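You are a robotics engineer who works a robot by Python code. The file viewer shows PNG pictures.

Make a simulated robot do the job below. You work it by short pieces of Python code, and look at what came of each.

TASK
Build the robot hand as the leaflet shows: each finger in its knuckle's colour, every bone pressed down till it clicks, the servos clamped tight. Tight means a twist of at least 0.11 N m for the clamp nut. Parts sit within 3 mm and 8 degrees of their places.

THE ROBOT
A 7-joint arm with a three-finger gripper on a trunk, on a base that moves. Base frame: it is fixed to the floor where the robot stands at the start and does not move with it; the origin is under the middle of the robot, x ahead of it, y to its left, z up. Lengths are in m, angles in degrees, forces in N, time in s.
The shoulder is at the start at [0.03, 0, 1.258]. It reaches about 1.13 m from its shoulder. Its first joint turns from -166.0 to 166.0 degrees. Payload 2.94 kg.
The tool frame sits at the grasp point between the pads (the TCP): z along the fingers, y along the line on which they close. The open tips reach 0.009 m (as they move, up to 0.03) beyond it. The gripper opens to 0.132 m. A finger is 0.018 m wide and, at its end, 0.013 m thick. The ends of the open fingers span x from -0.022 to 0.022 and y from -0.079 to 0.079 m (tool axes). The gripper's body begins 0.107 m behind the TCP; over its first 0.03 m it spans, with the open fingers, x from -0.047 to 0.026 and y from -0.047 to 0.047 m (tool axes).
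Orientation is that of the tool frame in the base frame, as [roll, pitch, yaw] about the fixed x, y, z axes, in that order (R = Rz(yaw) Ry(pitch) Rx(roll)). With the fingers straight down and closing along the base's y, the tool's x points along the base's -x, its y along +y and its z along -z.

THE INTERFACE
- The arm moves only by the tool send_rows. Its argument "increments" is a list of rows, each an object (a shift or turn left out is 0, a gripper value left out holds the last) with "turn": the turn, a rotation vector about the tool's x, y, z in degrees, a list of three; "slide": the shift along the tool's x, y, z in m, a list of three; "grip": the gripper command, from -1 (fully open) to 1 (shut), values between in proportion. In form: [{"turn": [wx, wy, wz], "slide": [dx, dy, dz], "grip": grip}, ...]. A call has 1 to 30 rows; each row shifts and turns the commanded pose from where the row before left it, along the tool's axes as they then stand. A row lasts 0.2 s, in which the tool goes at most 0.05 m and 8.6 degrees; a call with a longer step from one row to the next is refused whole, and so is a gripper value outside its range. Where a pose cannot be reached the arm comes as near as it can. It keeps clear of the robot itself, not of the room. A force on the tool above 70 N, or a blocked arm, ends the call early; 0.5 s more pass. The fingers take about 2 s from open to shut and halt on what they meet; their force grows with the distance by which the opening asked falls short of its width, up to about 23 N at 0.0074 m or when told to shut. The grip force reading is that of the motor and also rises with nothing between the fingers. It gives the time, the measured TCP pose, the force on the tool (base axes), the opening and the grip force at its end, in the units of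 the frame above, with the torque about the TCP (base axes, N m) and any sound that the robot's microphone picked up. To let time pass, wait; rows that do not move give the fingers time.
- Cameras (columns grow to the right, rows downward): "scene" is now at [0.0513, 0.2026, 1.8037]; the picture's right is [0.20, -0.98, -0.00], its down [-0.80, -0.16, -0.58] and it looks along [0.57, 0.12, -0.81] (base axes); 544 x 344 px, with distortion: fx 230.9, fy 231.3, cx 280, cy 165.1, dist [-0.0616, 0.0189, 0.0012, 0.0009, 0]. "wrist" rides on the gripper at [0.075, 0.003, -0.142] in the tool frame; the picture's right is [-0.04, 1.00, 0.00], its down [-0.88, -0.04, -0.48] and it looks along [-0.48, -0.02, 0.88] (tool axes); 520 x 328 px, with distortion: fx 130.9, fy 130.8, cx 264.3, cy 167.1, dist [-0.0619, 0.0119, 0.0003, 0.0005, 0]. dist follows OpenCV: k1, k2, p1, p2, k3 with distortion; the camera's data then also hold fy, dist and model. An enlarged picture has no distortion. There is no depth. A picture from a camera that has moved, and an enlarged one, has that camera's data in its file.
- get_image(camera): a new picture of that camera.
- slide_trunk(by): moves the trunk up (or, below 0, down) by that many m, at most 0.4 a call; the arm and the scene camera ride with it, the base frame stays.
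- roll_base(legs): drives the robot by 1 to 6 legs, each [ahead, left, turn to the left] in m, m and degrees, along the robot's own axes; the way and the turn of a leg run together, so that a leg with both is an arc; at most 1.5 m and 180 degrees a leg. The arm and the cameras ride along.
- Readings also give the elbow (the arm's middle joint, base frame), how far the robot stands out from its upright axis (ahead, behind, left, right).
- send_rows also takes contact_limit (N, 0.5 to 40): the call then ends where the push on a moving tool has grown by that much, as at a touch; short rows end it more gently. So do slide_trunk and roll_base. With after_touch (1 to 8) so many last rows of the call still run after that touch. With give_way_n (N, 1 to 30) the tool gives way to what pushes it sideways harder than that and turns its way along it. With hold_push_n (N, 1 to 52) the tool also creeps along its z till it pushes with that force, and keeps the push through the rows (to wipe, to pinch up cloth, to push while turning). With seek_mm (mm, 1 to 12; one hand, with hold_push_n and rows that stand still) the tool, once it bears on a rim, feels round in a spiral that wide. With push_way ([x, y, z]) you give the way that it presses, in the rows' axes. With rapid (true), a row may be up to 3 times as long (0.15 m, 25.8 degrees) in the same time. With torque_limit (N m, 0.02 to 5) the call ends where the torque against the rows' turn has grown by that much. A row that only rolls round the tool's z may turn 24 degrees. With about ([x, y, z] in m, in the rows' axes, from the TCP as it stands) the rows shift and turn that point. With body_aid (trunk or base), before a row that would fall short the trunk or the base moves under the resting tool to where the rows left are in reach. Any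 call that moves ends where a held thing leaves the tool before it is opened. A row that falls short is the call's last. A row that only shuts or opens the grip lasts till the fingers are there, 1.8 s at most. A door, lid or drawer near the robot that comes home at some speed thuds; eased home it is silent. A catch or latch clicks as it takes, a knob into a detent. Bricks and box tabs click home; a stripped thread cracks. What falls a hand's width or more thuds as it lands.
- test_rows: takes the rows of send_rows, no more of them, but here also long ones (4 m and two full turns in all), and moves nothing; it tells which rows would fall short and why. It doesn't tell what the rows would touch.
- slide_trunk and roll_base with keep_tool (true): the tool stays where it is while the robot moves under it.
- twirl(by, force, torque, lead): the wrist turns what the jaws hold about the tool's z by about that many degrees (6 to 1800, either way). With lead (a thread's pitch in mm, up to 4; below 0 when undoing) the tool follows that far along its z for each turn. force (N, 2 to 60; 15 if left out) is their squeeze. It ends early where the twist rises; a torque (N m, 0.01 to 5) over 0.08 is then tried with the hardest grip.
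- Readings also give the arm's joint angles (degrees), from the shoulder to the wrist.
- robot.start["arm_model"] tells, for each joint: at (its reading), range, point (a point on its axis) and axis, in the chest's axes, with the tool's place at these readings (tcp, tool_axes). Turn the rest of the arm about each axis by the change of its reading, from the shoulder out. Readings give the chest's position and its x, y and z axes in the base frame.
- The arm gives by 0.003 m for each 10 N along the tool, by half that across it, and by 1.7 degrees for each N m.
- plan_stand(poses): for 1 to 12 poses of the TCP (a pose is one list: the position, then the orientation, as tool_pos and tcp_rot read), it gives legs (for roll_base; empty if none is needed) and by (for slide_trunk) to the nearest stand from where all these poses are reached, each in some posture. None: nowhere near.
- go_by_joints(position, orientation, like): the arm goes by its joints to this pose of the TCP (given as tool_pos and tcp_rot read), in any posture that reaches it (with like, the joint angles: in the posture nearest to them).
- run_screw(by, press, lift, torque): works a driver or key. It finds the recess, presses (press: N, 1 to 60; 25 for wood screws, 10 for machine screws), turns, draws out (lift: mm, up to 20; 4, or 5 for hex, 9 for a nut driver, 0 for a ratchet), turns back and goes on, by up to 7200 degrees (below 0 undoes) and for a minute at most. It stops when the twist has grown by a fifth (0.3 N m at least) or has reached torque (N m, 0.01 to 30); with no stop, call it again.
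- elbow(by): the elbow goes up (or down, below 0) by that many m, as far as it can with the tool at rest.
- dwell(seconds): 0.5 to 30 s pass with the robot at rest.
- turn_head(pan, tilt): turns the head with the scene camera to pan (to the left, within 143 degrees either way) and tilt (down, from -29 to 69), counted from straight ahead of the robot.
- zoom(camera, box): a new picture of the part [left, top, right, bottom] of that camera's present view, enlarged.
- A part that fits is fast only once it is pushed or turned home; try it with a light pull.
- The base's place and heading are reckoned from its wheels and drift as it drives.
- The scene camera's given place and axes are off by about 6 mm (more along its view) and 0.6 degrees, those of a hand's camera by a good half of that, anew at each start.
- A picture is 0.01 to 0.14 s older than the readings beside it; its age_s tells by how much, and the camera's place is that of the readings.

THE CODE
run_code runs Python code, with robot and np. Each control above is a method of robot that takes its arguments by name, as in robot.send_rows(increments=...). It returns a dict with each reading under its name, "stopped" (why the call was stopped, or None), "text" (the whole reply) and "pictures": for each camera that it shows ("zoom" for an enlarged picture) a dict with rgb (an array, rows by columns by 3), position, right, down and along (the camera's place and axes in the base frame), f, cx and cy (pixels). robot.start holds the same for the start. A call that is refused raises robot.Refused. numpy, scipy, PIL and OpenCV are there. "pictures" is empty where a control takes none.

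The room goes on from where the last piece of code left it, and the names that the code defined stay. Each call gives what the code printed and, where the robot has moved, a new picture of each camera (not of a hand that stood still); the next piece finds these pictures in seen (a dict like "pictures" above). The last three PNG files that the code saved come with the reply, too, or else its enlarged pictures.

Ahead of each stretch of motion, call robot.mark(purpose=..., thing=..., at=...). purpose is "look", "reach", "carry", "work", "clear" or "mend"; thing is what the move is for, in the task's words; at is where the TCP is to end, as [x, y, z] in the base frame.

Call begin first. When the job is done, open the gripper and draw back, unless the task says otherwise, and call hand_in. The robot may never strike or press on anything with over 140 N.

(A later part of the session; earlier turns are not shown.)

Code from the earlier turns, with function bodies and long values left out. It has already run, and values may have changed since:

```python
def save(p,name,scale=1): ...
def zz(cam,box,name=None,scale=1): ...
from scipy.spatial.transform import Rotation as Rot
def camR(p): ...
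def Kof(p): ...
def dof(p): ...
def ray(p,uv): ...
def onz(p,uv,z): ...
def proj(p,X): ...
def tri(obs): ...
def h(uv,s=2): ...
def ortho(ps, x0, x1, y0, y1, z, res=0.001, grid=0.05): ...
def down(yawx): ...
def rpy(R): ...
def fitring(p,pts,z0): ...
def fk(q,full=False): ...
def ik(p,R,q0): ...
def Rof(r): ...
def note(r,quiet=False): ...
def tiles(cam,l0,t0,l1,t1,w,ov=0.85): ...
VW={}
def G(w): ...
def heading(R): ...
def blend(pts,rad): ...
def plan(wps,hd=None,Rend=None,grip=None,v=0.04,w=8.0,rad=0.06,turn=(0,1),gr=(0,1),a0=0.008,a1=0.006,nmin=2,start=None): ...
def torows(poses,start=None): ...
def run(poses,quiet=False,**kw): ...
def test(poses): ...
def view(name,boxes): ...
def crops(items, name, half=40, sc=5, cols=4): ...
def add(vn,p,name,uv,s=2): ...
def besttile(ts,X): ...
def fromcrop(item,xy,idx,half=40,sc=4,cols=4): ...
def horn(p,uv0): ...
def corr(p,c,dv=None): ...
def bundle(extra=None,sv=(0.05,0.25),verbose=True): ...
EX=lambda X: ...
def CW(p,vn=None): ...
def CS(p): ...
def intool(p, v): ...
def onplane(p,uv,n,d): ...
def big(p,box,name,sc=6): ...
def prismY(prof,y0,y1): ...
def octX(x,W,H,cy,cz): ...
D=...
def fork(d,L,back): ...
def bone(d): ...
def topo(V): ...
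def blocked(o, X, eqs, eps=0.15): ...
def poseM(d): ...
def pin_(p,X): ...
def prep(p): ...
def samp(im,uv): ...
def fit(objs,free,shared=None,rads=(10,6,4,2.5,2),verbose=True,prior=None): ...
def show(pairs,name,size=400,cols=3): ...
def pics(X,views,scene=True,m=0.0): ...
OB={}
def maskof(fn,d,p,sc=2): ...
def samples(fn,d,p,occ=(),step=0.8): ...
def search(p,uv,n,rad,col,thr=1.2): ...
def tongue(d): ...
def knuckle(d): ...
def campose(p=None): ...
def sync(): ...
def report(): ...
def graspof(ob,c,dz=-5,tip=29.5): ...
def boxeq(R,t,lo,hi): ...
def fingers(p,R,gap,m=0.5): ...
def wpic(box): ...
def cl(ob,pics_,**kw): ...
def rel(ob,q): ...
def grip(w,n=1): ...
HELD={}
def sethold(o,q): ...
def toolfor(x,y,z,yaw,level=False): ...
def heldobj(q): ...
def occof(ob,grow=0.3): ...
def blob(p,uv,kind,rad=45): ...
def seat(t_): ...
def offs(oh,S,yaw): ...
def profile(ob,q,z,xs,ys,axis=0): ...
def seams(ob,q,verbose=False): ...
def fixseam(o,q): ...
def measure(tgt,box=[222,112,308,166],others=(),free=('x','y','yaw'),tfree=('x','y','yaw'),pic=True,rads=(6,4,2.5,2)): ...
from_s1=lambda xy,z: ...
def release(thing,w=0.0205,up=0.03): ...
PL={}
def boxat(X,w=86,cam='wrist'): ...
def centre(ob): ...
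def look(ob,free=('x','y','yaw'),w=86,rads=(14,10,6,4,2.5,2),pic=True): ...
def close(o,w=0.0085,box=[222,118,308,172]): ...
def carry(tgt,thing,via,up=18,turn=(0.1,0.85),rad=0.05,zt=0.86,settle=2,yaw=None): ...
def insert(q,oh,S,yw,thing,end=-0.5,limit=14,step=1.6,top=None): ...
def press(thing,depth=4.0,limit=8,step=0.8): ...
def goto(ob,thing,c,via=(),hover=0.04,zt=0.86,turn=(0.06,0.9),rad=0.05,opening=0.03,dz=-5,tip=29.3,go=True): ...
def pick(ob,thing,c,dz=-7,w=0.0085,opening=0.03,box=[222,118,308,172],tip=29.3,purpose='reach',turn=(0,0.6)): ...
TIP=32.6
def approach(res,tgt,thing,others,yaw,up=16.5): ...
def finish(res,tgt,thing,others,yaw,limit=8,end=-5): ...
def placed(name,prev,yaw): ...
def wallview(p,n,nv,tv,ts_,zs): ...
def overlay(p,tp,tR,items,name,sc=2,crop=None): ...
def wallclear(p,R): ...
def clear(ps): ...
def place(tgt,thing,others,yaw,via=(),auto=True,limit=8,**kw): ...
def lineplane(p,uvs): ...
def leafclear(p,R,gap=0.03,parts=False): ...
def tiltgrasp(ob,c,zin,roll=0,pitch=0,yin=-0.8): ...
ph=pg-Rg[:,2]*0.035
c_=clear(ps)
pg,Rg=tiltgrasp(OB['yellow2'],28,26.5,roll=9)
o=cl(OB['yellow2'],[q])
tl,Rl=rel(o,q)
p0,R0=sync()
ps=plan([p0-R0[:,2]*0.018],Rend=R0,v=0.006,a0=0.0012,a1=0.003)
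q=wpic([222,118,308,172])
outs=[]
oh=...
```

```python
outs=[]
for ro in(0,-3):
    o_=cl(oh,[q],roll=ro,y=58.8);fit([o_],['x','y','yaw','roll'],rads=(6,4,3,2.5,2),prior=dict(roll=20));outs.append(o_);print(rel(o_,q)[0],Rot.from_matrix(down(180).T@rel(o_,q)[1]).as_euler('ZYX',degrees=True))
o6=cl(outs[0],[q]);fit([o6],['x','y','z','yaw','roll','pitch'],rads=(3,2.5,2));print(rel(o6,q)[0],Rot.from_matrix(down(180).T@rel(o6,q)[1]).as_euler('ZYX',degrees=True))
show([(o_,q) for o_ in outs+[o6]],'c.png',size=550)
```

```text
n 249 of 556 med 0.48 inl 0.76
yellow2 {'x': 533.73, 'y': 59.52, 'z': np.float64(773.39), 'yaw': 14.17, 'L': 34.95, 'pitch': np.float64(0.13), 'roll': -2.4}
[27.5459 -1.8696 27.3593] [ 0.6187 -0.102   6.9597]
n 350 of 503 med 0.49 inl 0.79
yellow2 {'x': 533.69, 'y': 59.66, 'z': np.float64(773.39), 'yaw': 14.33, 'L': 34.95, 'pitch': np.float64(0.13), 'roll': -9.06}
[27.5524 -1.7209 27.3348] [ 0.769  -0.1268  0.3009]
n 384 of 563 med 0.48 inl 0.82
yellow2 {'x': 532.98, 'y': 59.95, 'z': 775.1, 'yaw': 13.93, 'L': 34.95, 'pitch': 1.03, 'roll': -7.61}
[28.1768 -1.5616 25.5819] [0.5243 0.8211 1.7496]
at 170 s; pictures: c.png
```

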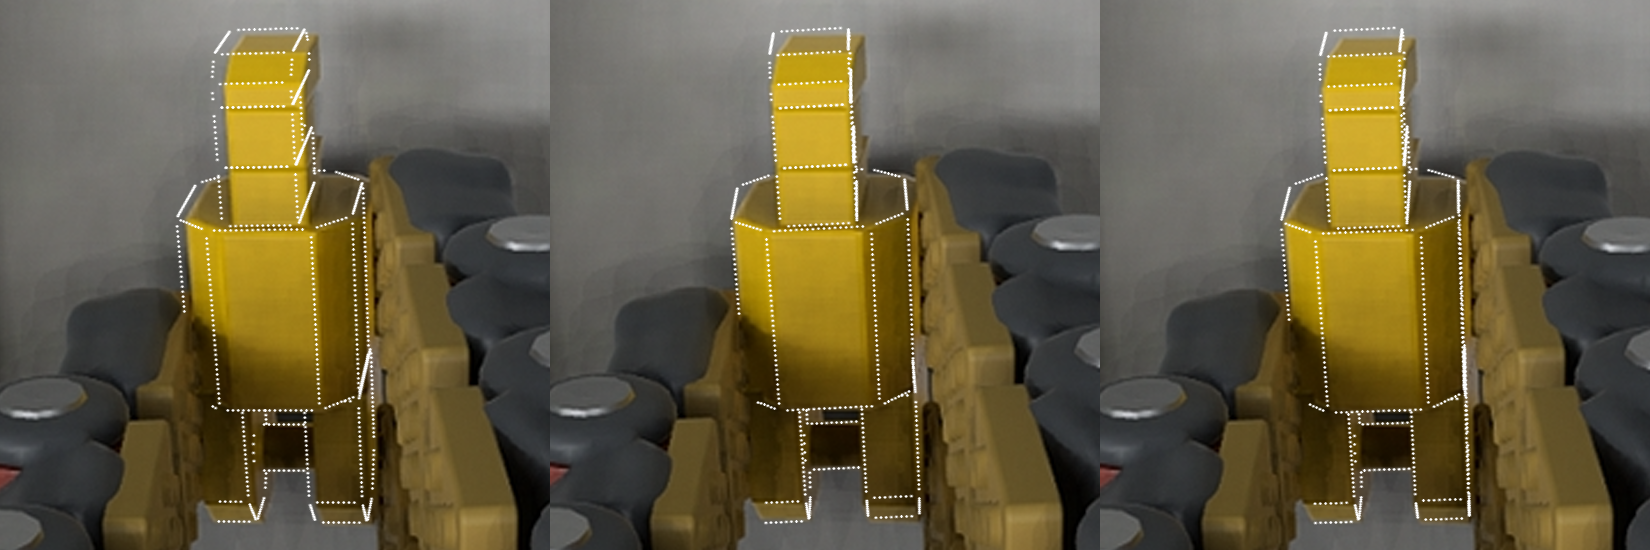

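```python
outs=[]
for ro,yy in((0,60.6),(-2,60.5),(-4,60.3)):
    o_=cl(oh,[q],roll=ro,y=yy,x=533.5,yaw=13.6);fit([o_],['x','y','yaw','roll'],rads=(3,2.5,2,2),prior=dict(roll=20));outs.append(o_);print(rel(o_,q)[0],Rot.from_matrix(down(180).T@rel(o_,q)[1]).as_euler('ZYX',degrees=True))
show([(o_,q) for o_ in outs],'c.png',size=550)
```

```text
n 343 of 560 med 0.33 inl 0.83
yellow2 {'x': 533.44, 'y': 60.41, 'z': np.float64(773.39), 'yaw': 13.69, 'L': 34.95, 'pitch': np.float64(0.13), 'roll': -3.48}
[27.6174 -0.9448 27.207 ] [ 0.1407 -0.0232  5.8778]
n 343 of 560 med 0.32 inl 0.83
yellow2 {'x': 533.44, 'y': 60.41, 'z': np.float64(773.39), 'yaw': 13.69, 'L': 34.95, 'pitch': np.float64(0.13), 'roll': -3.48}
[27.6183 -0.9454 27.2071] [ 0.1405 -0.0232  5.8792]
n 342 of 560 med 0.32 inl 0.83
yellow2 {'x': 533.44, 'y': 60.41, 'z': np.float64(773.39), 'yaw': 13.68, 'L': 34.95, 'pitch': np.float64(0.13), 'roll': -3.49}
[27.6181 -0.9428 27.2066] [ 0.1359 -0.0224  5.8765]
at 170 s; pictures: c.png
```

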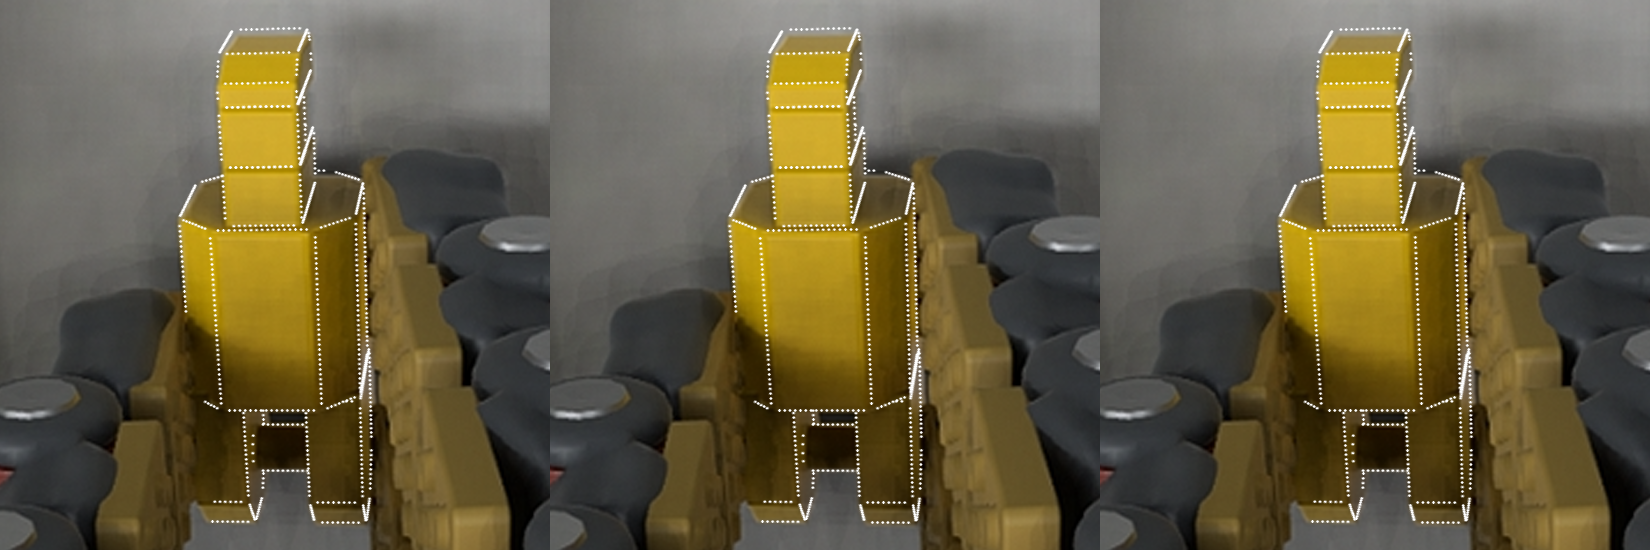

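```python
oh=outs[0];oh['d']['roll']=oh['full']['roll']=-3.0;fixseam(oh,q);sethold(oh,q);HELD['level']=True
def toolfor(x,y,z,yaw):
    Rp=Rot.from_euler('z',yaw,degrees=True).as_matrix();R=Rp@HELD['Rl'].T
    if not HELD.get('level'): R=down(heading(R))
    return (np.array([x,y,z])-R@HELD['tl'])*0.001,R
tgt=PL['yellow1'];S,_=seat(tgt);pt,Rt=toolfor(S[0],S[1],S[2]+22,-67.05);p0,R0=sync()
ps=plan([p0-R0[:,2]*0.045,[pt[0],pt[1],0.85],pt],Rend=Rt,turn=(0.25,0.9),rad=0.04,a1=0.003,a0=0.004,w=7);ps+=[ps[-1]]*2
test(ps);c_=clear(ps);print([round(leafclear(p,R,0.018),3) for p,R,g in ps])
if c_>0.006:
    robot.mark(purpose='carry',thing='yellow middle bone',at=[float(x) for x in pt])
    r=run(ps);report()
    if not r['stopped']:
        res=measure(tgt,others=[PL['red1'],PL['green2']],free=('x','y','yaw'));q,oh,ts=res;S,yw=seat(ts[0]);e=offs(oh,S,yw)
        o_=cl(oh,[q]);fit([o_],['x','y','yaw','roll'],rads=(3,2.5,2,2),prior=dict(roll=20));save(q,'z1.png',2)
```

```text
in tool [27.34 -0.94 27.21] ypr [ 0.14 -0.02  6.36]
23 rows; ['every row is in reach']
clearance: leaflet 0.008 (row 0 of 23), wall 0.320
[np.float64(0.008), np.float64(0.009), np.float64(0.011), np.float64(0.017), np.float64(0.024), np.float64(0.029), np.float64(0.034), np.float64(0.039), np.float64(0.046), np.float64(0.053), np.float64(0.061), np.float64(0.065), np.float64(0.068), np.float64(0.072), np.float64(0.077), np.float64(0.083), np.float64(0.088), np.float64(0.09), np.float64(0.09), np.float64(0.09), np.float64(0.09), np.float64(0.09), np.float64(0.09)]
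clock: 174.8 | tool_pos: [0.5699, 0.1683, 0.8178] | tcp_rot: [-173.7, 0.0, 113.4] | contact_force: [0.4, -0.1, 0.0] | mean force: [0.46, 0.36, -0.48] | torque: [0.0, -0.03, 0.03] | finger_gap: 0.0181 | grasp_force: 17.9 | joint angles: [-33.1, 25.2, 49.9, 90.2, 3.5, 20.5, 96.4] | joints allow a turn about the tool's z of: [70.0, -270.0] | chest position: [0.1769, -0.0754, 1.2569]
err mm [-0.1 -0.1  1. ] deg [ 0.02 -0.06  0.59]
cam-derived [571.  168.3 818.3] hd 113.29 tilt [-5.79 -2.42] | err [ 0.91 -0.07  1.5 ] [ 0.08 -0.05  0.49]
in tool [27.15 -0.87 27.2 ] ypr [-0.06 -0.    6.36]
  yellow1 seen - map [-1.57, 0.22, 0.0, 0.47]
  red1 seen - map [-1.5, 0.16, 0.0, 0.58]
  green2 seen - map [np.float64(-1.55), np.float64(0.04), 0.0, -0.29]
held - seat: along 1.45 lateral 1.64 up 23.52 yaw -0.18
n 433 of 563 med 0.53 inl 0.79
yellow2 {'x': 556.04, 'y': 191.78, 'z': np.float64(791.42), 'yaw': -66.53, 'L': 34.95, 'pitch': np.float64(0.06), 'roll': -4.06}
at 175 s; pictures: scene, wrist, c.png, z1.png
```

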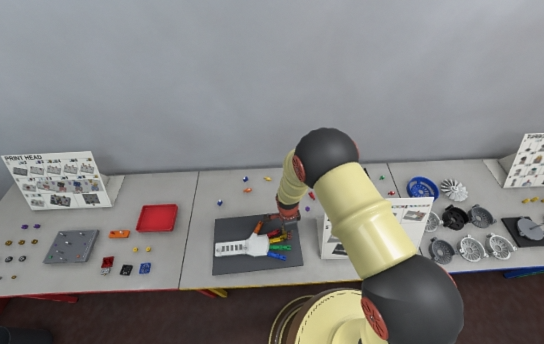

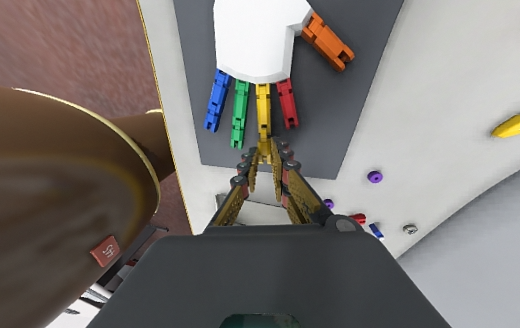

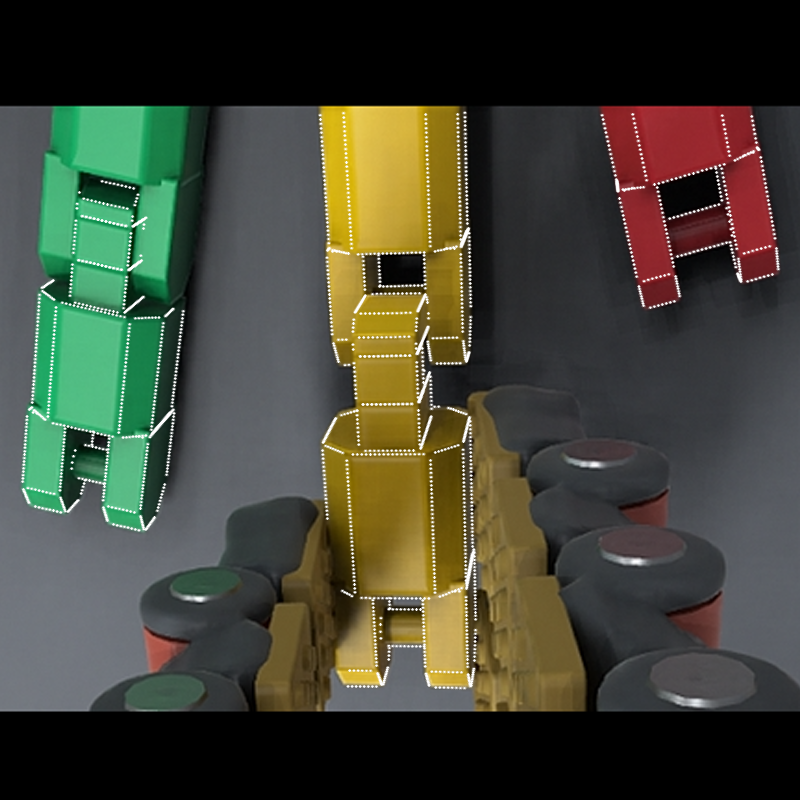

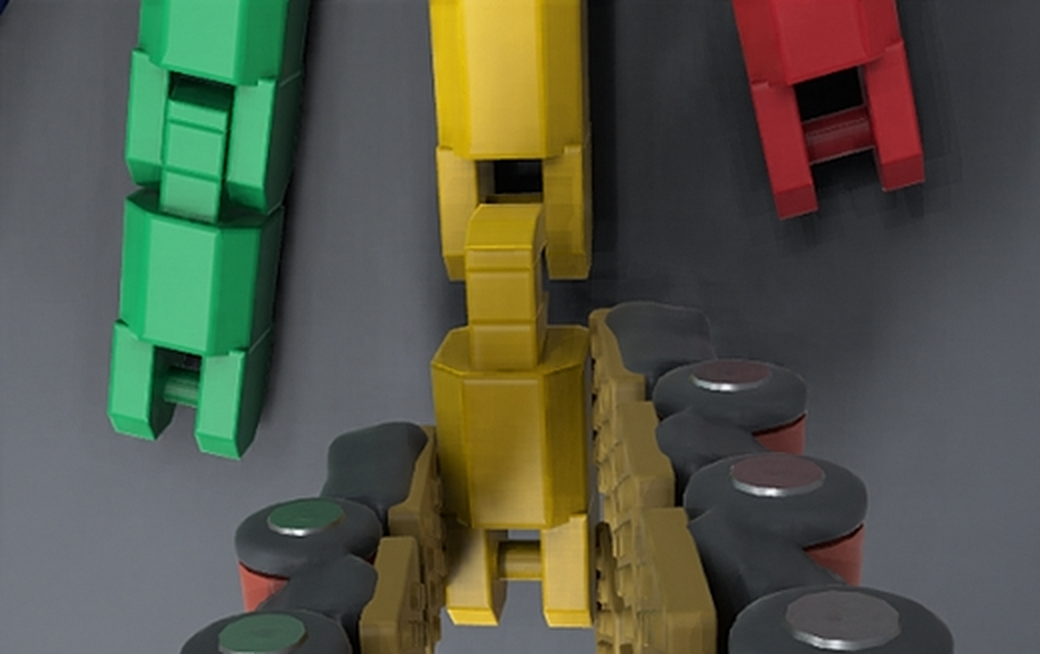

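```python
qt=intool(q,None)
top=onplane(qt,h((502,250)),(0,0,1),0.0272-0.0082);bot=onplane(qt,h((511.5,206)),(0,0,1),0.0272+0.004)
print(top*1000,bot*1000,np.degrees(np.arctan2(bot[1]-top[1],bot[2]-top[2])))
ft=onplane(qt,h((521,523)),(0,0,1),0.0272-0.0094);print(ft*1000)
big(q,(200,85,310,200),'z1.png',7)
```

```text
[31.9654 -1.3643 19.    ] [33.7832 -0.3773 31.2   ] 4.625208858857949
[ 1.533  -0.6598 17.8   ]
at 175 s; pictures: z1.png
```

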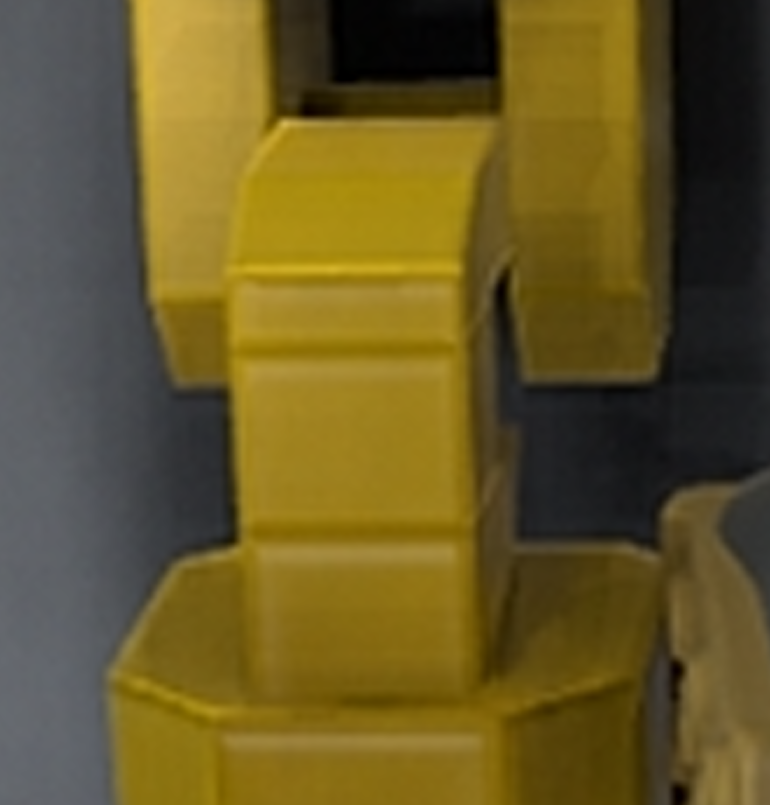

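```python
res,e=approach(res,tgt,'yellow middle bone',[PL['red1'],PL['green2']],-66.9)
if np.linalg.norm(e[:2])<2:res=finish(res,tgt,'yellow middle bone',[PL['red1'],PL['green2']],-66.9)
```

```text
err mm [-0.7  0.5 -1.4] deg [ 0.11 -0.02 -0.16]
in tool [27.16 -0.88 27.2 ] ypr [-0.05 -0.    6.36]
  yellow1 seen - map [-1.17, 0.19, 0.0, 0.27]
  red1 seen - map [-1.18, 0.05, 0.0, 0.41]
  green2 seen - map [np.float64(-1.23), np.float64(0.03), 0.0, -0.34]
held - seat: along -0.14 lateral 0.15 up 15.30 yaw -0.52
clock: 179.4 | tool_pos: [0.5684, 0.1686, 0.7957] | tcp_rot: [-173.7, -0.1, 113.3] | contact_force: [-1.2, 0.7, 0.0] | torque: [0.06, -0.06, -0.03] | finger_gap: 0.0176 | grasp_force: 17.8 | joint angles: [-33.2, 28.0, 50.6, 88.4, 3.8, 18.9, 96.3] | joints allow a turn about the tool's z of: [70.0, -270.0] | chest position: [0.1768, -0.075, 1.2568] | heard: snap | stopped in row 14: the force on the tool changed by as much as was asked; the commanded pose now lies on the row's line, as far along as the tool got
STOPPED stopped in row 14: the force on the tool changed by as much as was asked; the commanded pose now lies on the row's line, as far along as the tool got
cam-derived [571.1 168.8 795.9] hd 113.21 tilt [-5.79 -2.42] | err [2.65 0.22 0.23] [-0.03 -0.03 -0.09]
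in tool [27.28 -0.93 27.21] ypr [0.35 0.24 6.36]
  yellow1 seen - map [0.42, -0.04, 0.0, 0.5]
  red1 seen - map [0.54, -0.02, 0.0, 0.51]
  green2 seen - map [np.float64(0.35), np.float64(-0.21), 0.0, -0.26]
held - seat: along -0.12 lateral 0.14 up 1.12 yaw 0.09
at 179 s; pictures: scene, wrist, c.png
```

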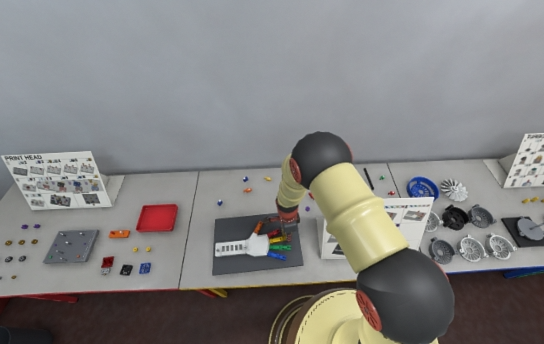

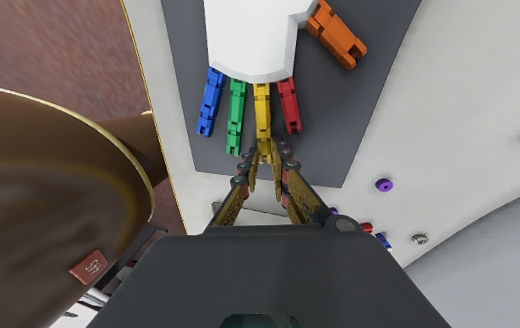

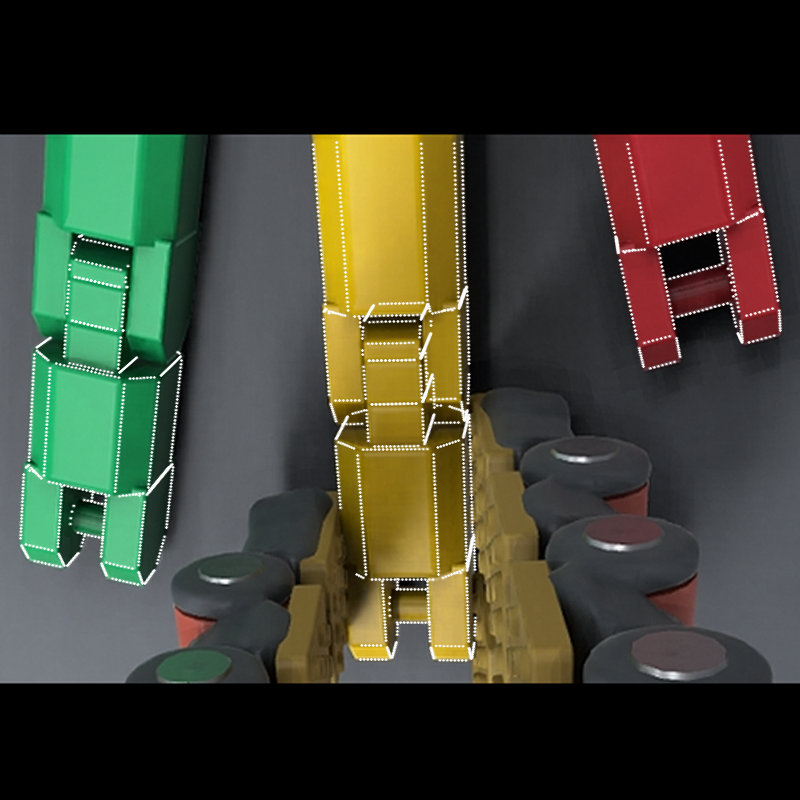

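```python
placed('yellow2',PL['yellow1'],-66.9);HELD['level']=False
def release(thing,w=0.0205,up=0.03):
    p0,R0=sync();g=G(w)
    ps=[(p0,R0,g)]+plan([p0-R0[:,2]*up],Rend=R0,a0=0.004,a1=0.008,start=dict(p=p0,R=R0,g=g))
    robot.mark(purpose='clear',thing=thing,at=[float(x) for x in ps[-1][0]])
    r=run(ps,quiet=True);print('released; force',r['contact_force'],'gap',r['finger_gap'],[l for l in r['text'].split('\n') if 'heard' in l]);return r
r=release('yellow middle bone',w=0.023)
r=goto(OB['red2'],'red middle bone',28,via=[[0.76,0.17,0.85]],zt=0.85,dz=-7.8,tip=TIP,rad=[0.04,0.08,0.04])
if r and not r['stopped']:
    o,q=look(OB['red2'],('x','y','yaw','L'),pic=False);OB['red2']=o
    v=view('w14',[boxat((865,80,760)),boxat((729,98,756)),boxat((765,187,756))])
    o=pick(OB['red2'],'red middle bone',28,dz=-7.8,tip=TIP)
```

```text
err mm [-1.8  0.  -0.6] deg [0.03 0.03 0.09]
released; force [-0.2, 0.0, 1.0] gap 0.0226 []
21 rows; ['every row is in reach']
clearance: leaflet 0.056 (row 14 of 21), wall 0.129
err mm [-1.4  1.8  1. ] deg [ 0.08  0.06 -0.16]
cam-derived [809.3  91.3 822.9] hd 217.87 tilt [-0.05  0.05] | err [-1.68  1.05  2.14] [ 0.05  0.05 -0.18]
n 461 of 532 med 0.24 inl 0.94
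red2 {'x': 788.75, 'y': 73.68, 'z': 756, 'yaw': 37.88, 'L': 32.08}
cam in tool [ 0.075   0.0025 -0.1424] [ 0.1883 -0.0028  0.0775]
clearance: leaflet 0.062 (row 0 of 7), wall 0.129
err mm [ 0.8  1.8 -1.5] deg [0.08 0.06 0.02]
n 369 of 461 med 0.17 inl 0.92
red2 {'x': 789.25, 'y': 72.72, 'z': 756, 'yaw': 37.83, 'L': 32.08}
before closing [28.85 -0.2  23.33] force [-1.4, -1.6, 2.8]
clock: 189.1 | tool_pos: [0.8107, 0.093, 0.7794] | tcp_rot: [179.9, -0.1, -141.7] | contact_force: [0.0, -0.2, 0.7] | mean force: [-0.29, -0.81, 1.75] | torque: [-0.03, -0.01, -0.03] | finger_gap: 0.0171 | grasp_force: 20.6 | joint angles: [-15.5, 46.6, 37.5, 66.7, 0.1, 28.9, -22.9] | joints allow a turn about the tool's z of: [190.0, -150.0] | chest position: [0.1787, -0.0746, 1.2557]
n 369 of 435 med 0.25 inl 0.91
red2 {'x': 789.51, 'y': 73.8, 'z': 756, 'yaw': 38.53, 'L': 32.08}
in tool [28.78 -0.88 23.39] ypr [ 0.12 -0.08 -0.08]
at 189 s; pictures: scene, wrist, c.png
```

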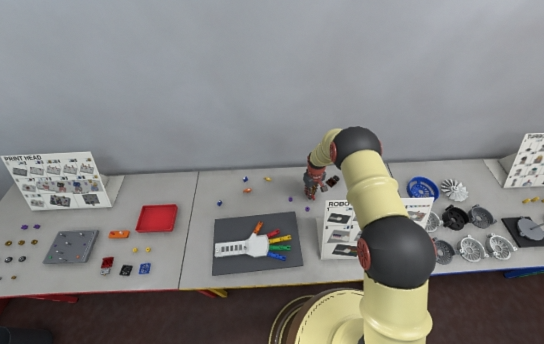

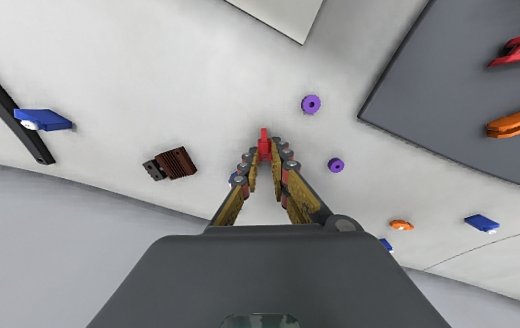

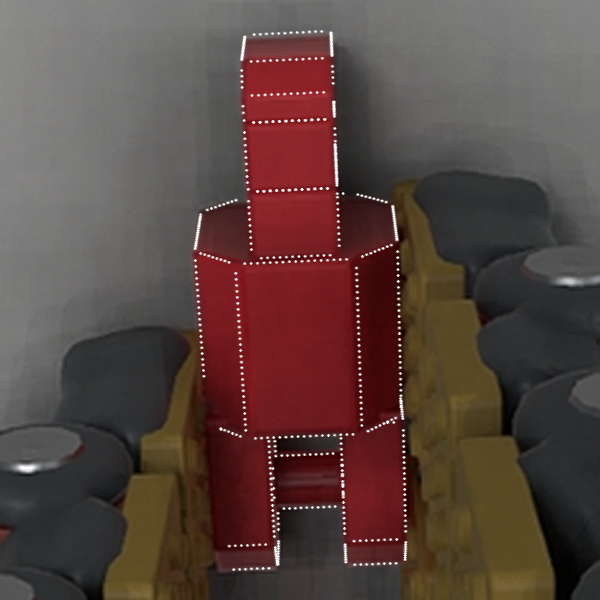

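```python
res=place(PL['red1'],'red middle bone',[PL['yellow2']],-52.6,via=[[0.76,0.19,0.85]],zt=0.85,up=22,rad=[0.04,0.08,0.05],turn=(0.15,0.9))
D3={**D,'Wt':5.7,'xm':17.,'xe':10.,'We':9.,'ze0':-5.,'ze1':2.,'ne':7.5}
def tipm(d):
    x1=d['x0']+d['xm'];x2=x1+d['xe']
    body=np.array(octX(d['x0'],d['W'],d['H'],d['cy'],d['cz'])+octX(x1,d['W'],d['H'],d['cy'],d['cz'])+[(x2,s*d['We']/2,z) for s in(1,-1) for z in(d['ze0'],d['ze1'])])
    return [body]+tongue(d)
OB['yellow3']=dict(name='yellow3',fn=tipm,col='yellow',base=D3,d=dict(x=858,y=340,z=756,yaw=-96,xm=16.),pics=[])
OB['orange3']=dict(name='orange3',fn=tipm,col='orange',base=D3,d=dict(x=765,y=425,z=756,yaw=-63,xm=17.),pics=[])
OB['green3']=dict(name='green3',fn=tipm,col='green',base=D3,d=dict(x=971,y=-263,z=756,yaw=-45,xm=16.),pics=[])
OB['red3']=dict(name='red3',fn=tipm,col='red',base=D3,d=dict(x=889,y=-302,z=756,yaw=-66,xm=16.),pics=[])
Xb=onz(CW(VW['w6']['t'][0]),h((608,372)),0.764)*1000;Xn=onz(CW(VW['w6']['t'][0]),h((482,272)),0.7655)*1000;print(Xb,Xn)
OB['blue3']=dict(name='blue3',fn=tipm,col='blue',base=D3,d=dict(x=Xb[0],y=Xb[1],z=756,yaw=float(np.degrees(np.arctan2(Xn[1]-Xb[1],Xn[0]-Xb[0]))),xm=14.),pics=[])
tips=[OB[n+'3'] for n in('yellow','orange','green','red','blue')]
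OB['yellow3']['pics']=pics(centre(OB['yellow3']),['w3','w7'])
OB['orange3']['pics']=pics(centre(OB['orange3']),['w7'])
OB['green3']['pics']=pics(centre(OB['green3']),['w6'])
OB['red3']['pics']=pics(centre(OB['red3']),['w6'])
OB['blue3']['pics']=pics(centre(OB['blue3']),['w6'],scene=False)
fit(tips,['x','y','yaw','xm'],rads=(25,18,14,10,6,4,2.5,2))
fit(tips,['x','y','yaw','xm'],shared=(D3,['Wt','xe','We','ze0','ze1']),rads=(8,6,4,3,2.5,2),prior=dict(xe=3,We=3,ze0=4,ze1=4))
show([(ob,p) for ob in tips for p in ob['pics']],'c2.png',size=320,cols=5)
```

```text
23 rows; ['every row is in reach']
clearance: leaflet 0.061 (row 4 of 23), wall 0.127
clock: 193.8 | tool_pos: [0.6035, 0.1918, 0.8128] | tcp_rot: [-179.9, 0.0, 127.1] | contact_force: [0.4, -0.1, 0.1] | mean force: [-0.18, -0.15, -0.29] | torque: [0.03, -0.02, 0.01] | finger_gap: 0.0171 | grasp_force: 20.1 | joint angles: [-33.9, 27.4, 48.0, 89.2, -0.4, 15.2, 87.3] | joints allow a turn about the tool's z of: [80.0, -260.0] | chest position: [0.177, -0.0737, 1.2559]
err mm [-2.  -0.7 -0.5] deg [-0.06  0.08 -0.18]
cam-derived [605.3 192.5 812.7] hd 127.04 tilt [-0.06 -0.23] | err [-0.19 -0.06 -0.63] [-0.23  0.06 -0.24]
in tool [28.55 -0.95 23.39] ypr [ 0.11 -0.08 -0.08]
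  red1 seen - map [-1.19, 0.81, 0.0, 0.36]
  yellow2 seen - map [np.float64(-0.9), np.float64(1.16), 0.0, 0.4]
held - seat: along 1.59 lateral -0.05 up 21.30 yaw -0.30
clock: 197.8 | tool_pos: [0.6049, 0.1922, 0.7912] | tcp_rot: [179.7, 0.0, 127.5] | contact_force: [0.9, -2.5, 0.4] | torque: [-0.06, -0.01, 0.03] | finger_gap: 0.0171 | grasp_force: 20.5 | joint angles: [-34.0, 30.1, 48.7, 87.4, 0.0, 13.2, 86.6] | joints allow a turn about the tool's z of: [80.0, -250.0] | chest position: [0.1772, -0.0741, 1.2558] | heard: snap | stopped in row 17: the force on the tool changed by as much as was asked; the commanded pose now lies on the row's line, as far along as the tool got
STOPPED stopped in row 17: the force on the tool changed by as much as was asked; the commanded pose now lies on the row's line, as far along as the tool got
cam-derived [605.9 193.2 790.4] hd 127.43 tilt [0.37 0.16] | err [ 1.03  1.04 -0.83] [-0.02 -0.13 -0.07]
in tool [28.45 -1.02 23.39] ypr [ 0.34 -0.41 -0.08]
  red1 seen - map [0.02, 0.62, 0.0, 0.41]
  yellow2 seen - map [np.float64(0.26), np.float64(1.02), 0.0, 0.31]
held - seat: along 0.54 lateral -0.04 up -0.98 yaw 0.26
[ 821.767  -284.8304  764.    ] [ 825.0652 -298.9367  765.5   ]
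n 2940 of 4172 med 0.47 inl 0.76
yellow3 {'x': 860.48, 'y': 338.92, 'z': 756, 'yaw': -92.27, 'xm': 13.98}
orange3 {'x': 765.69, 'y': 425.04, 'z': 756, 'yaw': -59.69, 'xm': 17.52}
green3 {'x': 972.86, 'y': -264.91, 'z': 756, 'yaw': -46.37, 'xm': 12.38}
red3 {'x': 888.72, 'y': -303.75, 'z': 756, 'yaw': -66.51, 'xm': 11.47}
blue3 {'x': 822.6, 'y': -285.24, 'z': 756, 'yaw': -79.03, 'xm': 14.15}
n 2933 of 4216 med 0.44 inl 0.76
{'Wt': 5.6, 'xe': 10.95, 'We': 8.71, 'ze0': -2.34, 'ze1': 0.56}
yellow3 {'x': 860.44, 'y': 338.93, 'z': 756, 'yaw': -91.83, 'xm': 13.06}
orange3 {'x': 765.64, 'y': 425.04, 'z': 756, 'yaw': -59.59, 'xm': 17.05}
green3 {'x': 972.84, 'y': -264.88, 'z': 756, 'yaw': -46.07, 'xm': 12.69}
red3 {'x': 888.7, 'y': -303.71, 'z': 756, 'yaw': -66.36, 'xm': 11.79}
blue3 {'x': 822.62, 'y': -285.24, 'z': 756, 'yaw': -78.94, 'xm': 14.14}
at 198 s; pictures: scene, wrist, c.png, c2.png
```

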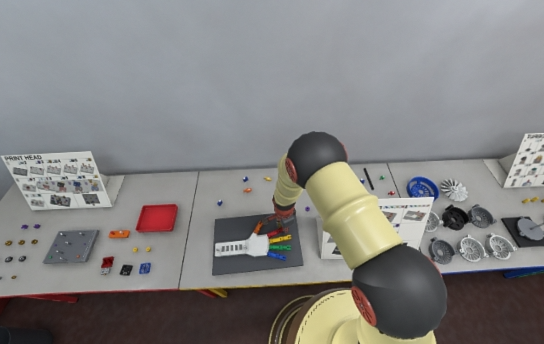

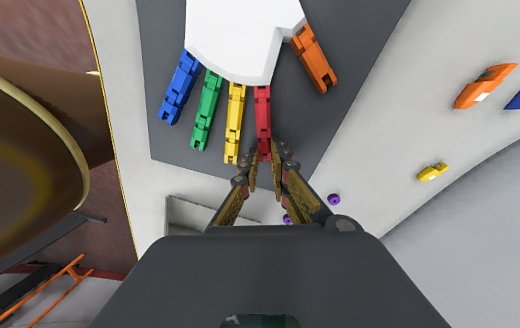

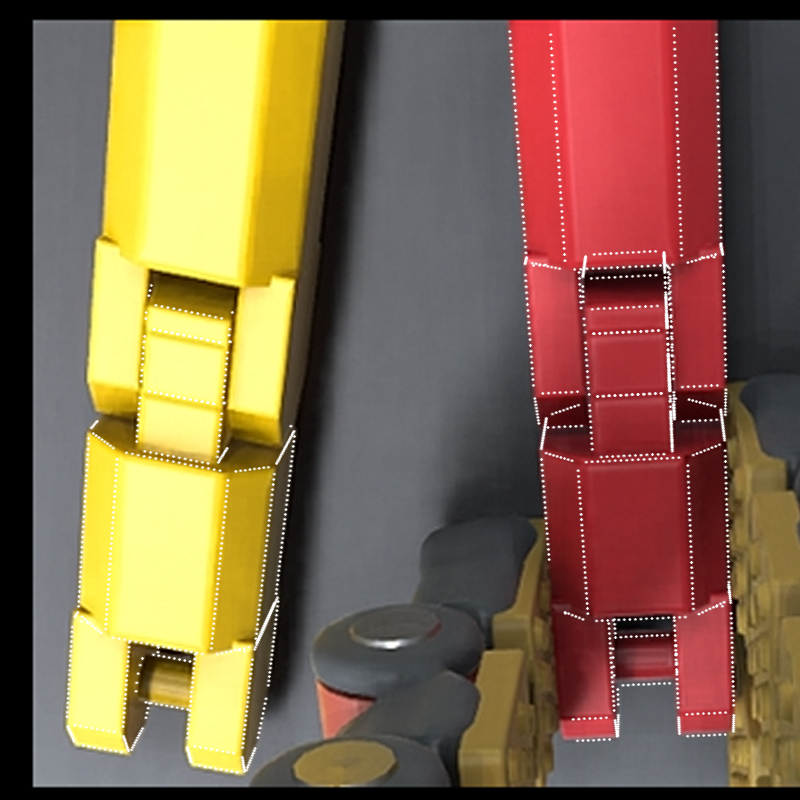

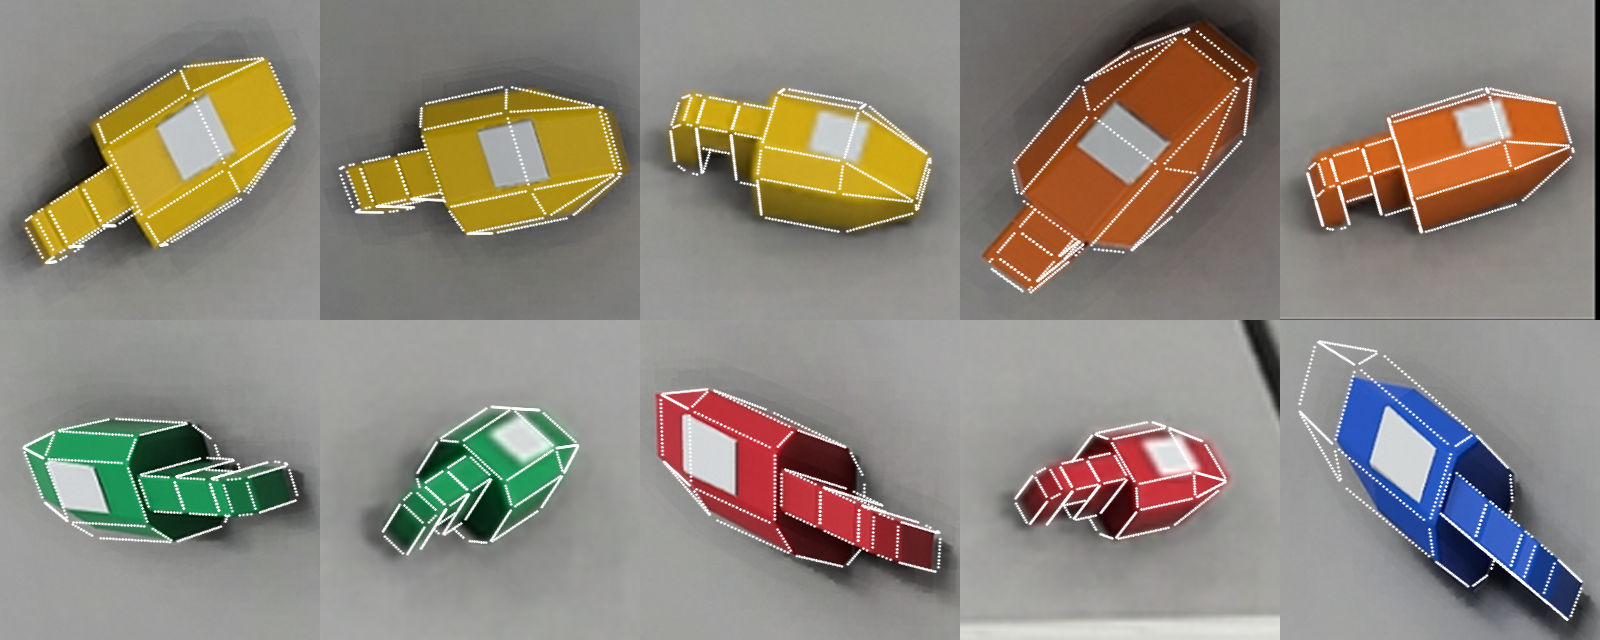

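```python
placed('red2',PL['red1'],-52.6)
D3.update(xe=8.,We=9.,ze0=-4.5,ze1=4.)
for n,xm in(('yellow',16.),('orange',19.),('green',15.),('red',14.5),('blue',11.)):OB[n+'3']['d']['xm']=xm
fit(tips,['x','y','yaw','xm'],rads=(6,4,2.5,2))
fit(tips,['x','y','yaw','xm'],shared=(D3,['Wt','xe','We','ze0','ze1']),rads=(5,4,3,2.5,2),prior=dict(xe=3,We=3,ze0=4,ze1=4))
show([(ob,p) for ob in tips for p in ob['pics']],'c2.png',size=320,cols=5)
r=release('red middle bone',w=0.022)
r=goto(OB['blue3'],'blue fingertip',19.5,via=[[0.80,0.17,0.85],[0.85,-0.18,0.85]],zt=0.85,dz=-6.3,tip=TIP,rad=[0.04,0.12,0.12,0.04],turn=(0.05,0.6))
if r and not r['stopped']:
    o,q=look(OB['blue3'],('x','y','yaw','xm'));OB['blue3']=o
    v=view('w15',[boxat((892,-312,756)),boxat((978,-270,756)),boxat((930,-160,760)),boxat((960,-198,750),120)])
```

```text
n 2948 of 4115 med 0.49 inl 0.76
yellow3 {'x': 860.57, 'y': 338.92, 'z': 756, 'yaw': -93.1, 'xm': 15.49}
orange3 {'x': 765.66, 'y': 425.03, 'z': 756, 'yaw': -59.26, 'xm': 18.9}
green3 {'x': 972.84, 'y': -264.9, 'z': 756, 'yaw': -46.6, 'xm': 12.6}
red3 {'x': 888.71, 'y': -303.73, 'z': 756, 'yaw': -66.55, 'xm': 12.72}
blue3 {'x': 822.62, 'y': -285.24, 'z': 756, 'yaw': -78.81, 'xm': 7.95}
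n 2988 of 4170 med 0.45 inl 0.77
{'Wt': 5.6, 'xe': 10.02, 'We': 8.04, 'ze0': 1.27, 'ze1': 1.33}
yellow3 {'x': 860.5, 'y': 338.91, 'z': 756, 'yaw': -92.5, 'xm': 14.92}
orange3 {'x': 765.64, 'y': 425.04, 'z': 756, 'yaw': -59.98, 'xm': 18.64}
green3 {'x': 972.83, 'y': -264.89, 'z': 756, 'yaw': -46.55, 'xm': 12.78}
red3 {'x': 888.69, 'y': -303.69, 'z': 756, 'yaw': -66.55, 'xm': 12.78}
blue3 {'x': 822.62, 'y': -285.24, 'z': 756, 'yaw': -78.85, 'xm': 8.34}
err mm [-2.1 -0.2  1. ] deg [-0.06  0.07  0.07]
released; force [0.5, -0.2, -0.4] gap 0.0214 []
24 rows; ['every row is in reach']
clearance: leaflet 0.034 (row 22 of 24), wall 0.131
err mm [-1.   0.3 -0.3] deg [ 0.18  0.14 -0.05]
cam-derived [ 826.  -304.4  822.3] hd 101.05 tilt [-0.22  0.07] | err [-0.44 -0.05  0.02] [ 0.07  0.22 -0.1 ]
n 338 of 401 med 0.22 inl 0.86
blue3 {'x': 821.22, 'y': -284.36, 'z': 756, 'yaw': -78.81, 'xm': 9.89}
cam in tool [ 0.074   0.0036 -0.1414] [ 0.2625 -0.1045  0.0975]
at 206 s; pictures: scene, wrist, c2.png, c.png
```

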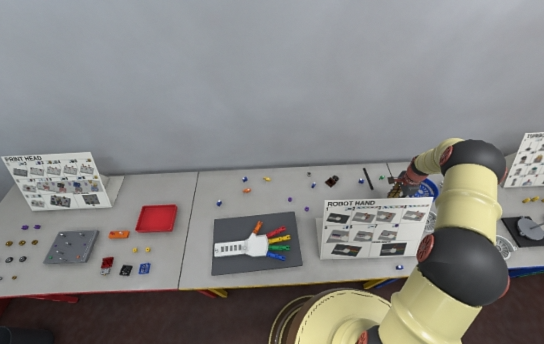

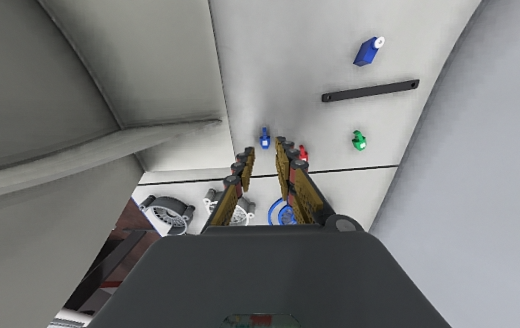

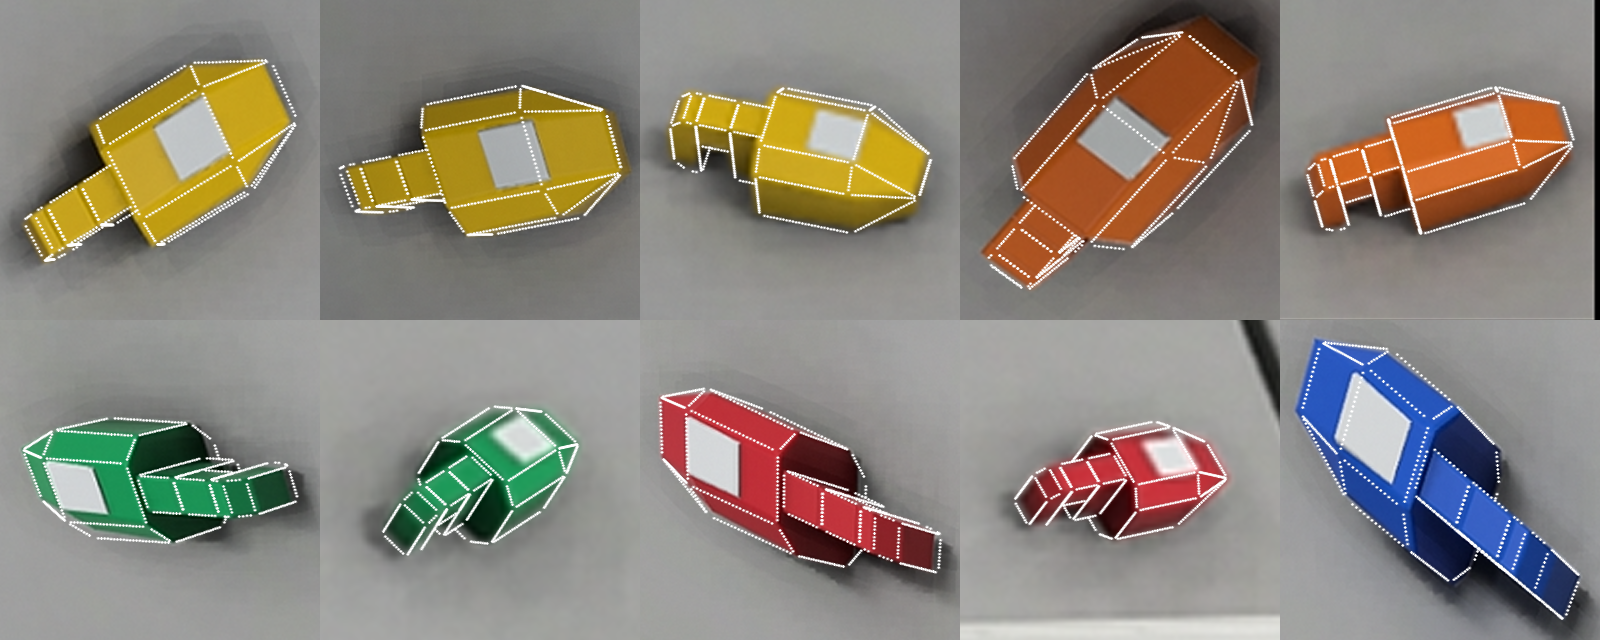

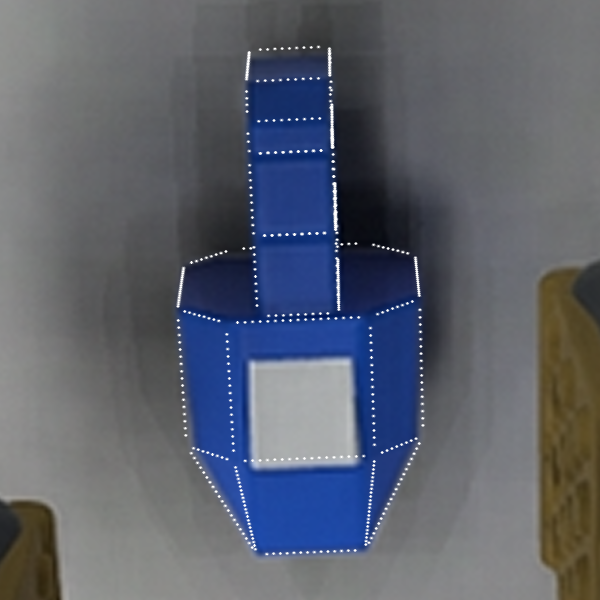

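```python
D3.update(ze0=-3.5,ze1=1.4,We=8.4);OB['blue3']['d']['xm']=10.2
o=pick(OB['blue3'],'blue fingertip',19.8,dz=-6.5,tip=TIP)
```

```text
clearance: leaflet 0.032 (row 3 of 6), wall 0.208
err mm [-1.2 -1.   0.2] deg [ 0.33 -0.14 -0.09]
n 245 of 326 med 0.29 inl 0.79
blue3 {'x': 822.83, 'y': -284.05, 'z': 756, 'yaw': -78.87, 'xm': 10.2}
before closing [20.69  1.3  25.22] force [-0.9, -0.6, 0.2]
clock: 208.4 | tool_pos: [0.8236, -0.3043, 0.7827] | tcp_rot: [179.8, -0.4, 101.0] | contact_force: [0.7, 0.5, -0.6] | mean force: [-0.08, 0.15, 0.05] | torque: [0.0, -0.02, 0.02] | finger_gap: 0.0167 | grasp_force: 15.6 | joint angles: [20.3, 50.0, 34.5, 63.1, 0.9, 32.1, 57.9] | joints allow a turn about the tool's z of: [110.0, -230.0] | chest position: [0.1797, -0.0793, 1.2568]
n 318 of 385 med 0.41 inl 0.81
blue3 {'x': 820.09, 'y': -284.96, 'z': 756, 'yaw': -76.98, 'xm': 10.2}
in tool [19.37 -1.34 25.56] ypr [ 1.99 -0.29 -0.15]
at 208 s; pictures: scene, wrist, c.png
```

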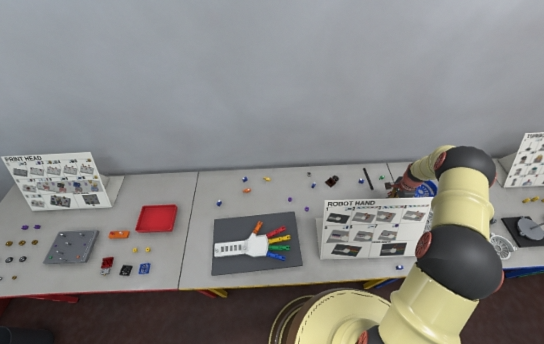

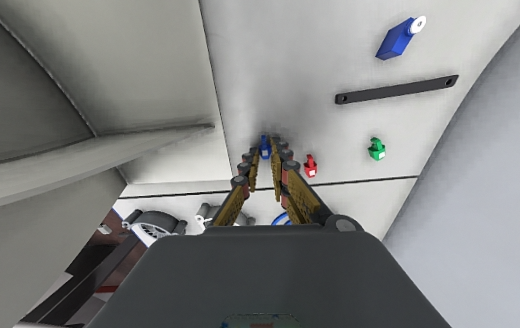

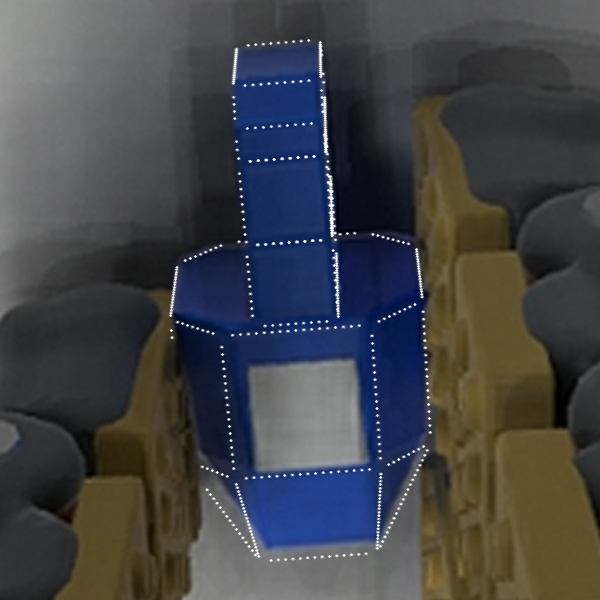

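```python
q=o['pics'][0];qh=OB['blue3']['pics'][0]
def nailpts(ob,q):
    d=ob['full'];xs=np.arange(5,36,0.05);im=profile(ob,q,d['H']/2+0.2,xs,np.linspace(-2,2,11)).mean(1);m=im.min(1);thr=(m.max()+np.median(m))/2;k=np.where(m>thr)[0]
    ys=np.arange(-7,7,0.05);xm=(xs[k[0]]+xs[k[-1]])/2;im=profile(ob,q,d['H']/2+0.2,np.linspace(xm-2,xm+2,11),ys).mean(0);m=im.min(1);j=np.where(m>(m.max()+m.min())/2)[0]
    return np.round([xs[k[0]],xs[k[-1]],ys[j[0]],ys[j[-1]]],2)
oh_=cl(OB['blue3'],[qh]);fit([oh_],['x','y','yaw'],rads=(3,2),verbose=False);fixseam(oh_,qh);print('on table',nailpts(oh_,qh),'held',nailpts(o,q))
o5=cl(o,[q],pitch=0,roll=0);fit([o5],['x','y','yaw','pitch','roll'],rads=(5,4,3,2.5,2));print(rel(o5,q)[0],nailpts(o5,q),seams(o5,q))
show([(o5,q)],'c.png',size=700);save(q,'z1.png',2)
```

```text
on table [10.9  18.2  -3.65  3.6 ] held [16.4  35.95 -7.    2.7 ]
n 315 of 385 med 0.48 inl 0.85
blue3 {'x': 820.05, 'y': -284.91, 'z': 756, 'yaw': -77.04, 'xm': 10.2, 'pitch': 2.38, 'roll': -0.33}
[19.795  -1.3872 25.5653] [16.5  35.95 -7.   -0.9 ] (np.float64(0.07499999999997842), np.float64(5.64999999999998))
at 208 s; pictures: c.png, z1.png
```

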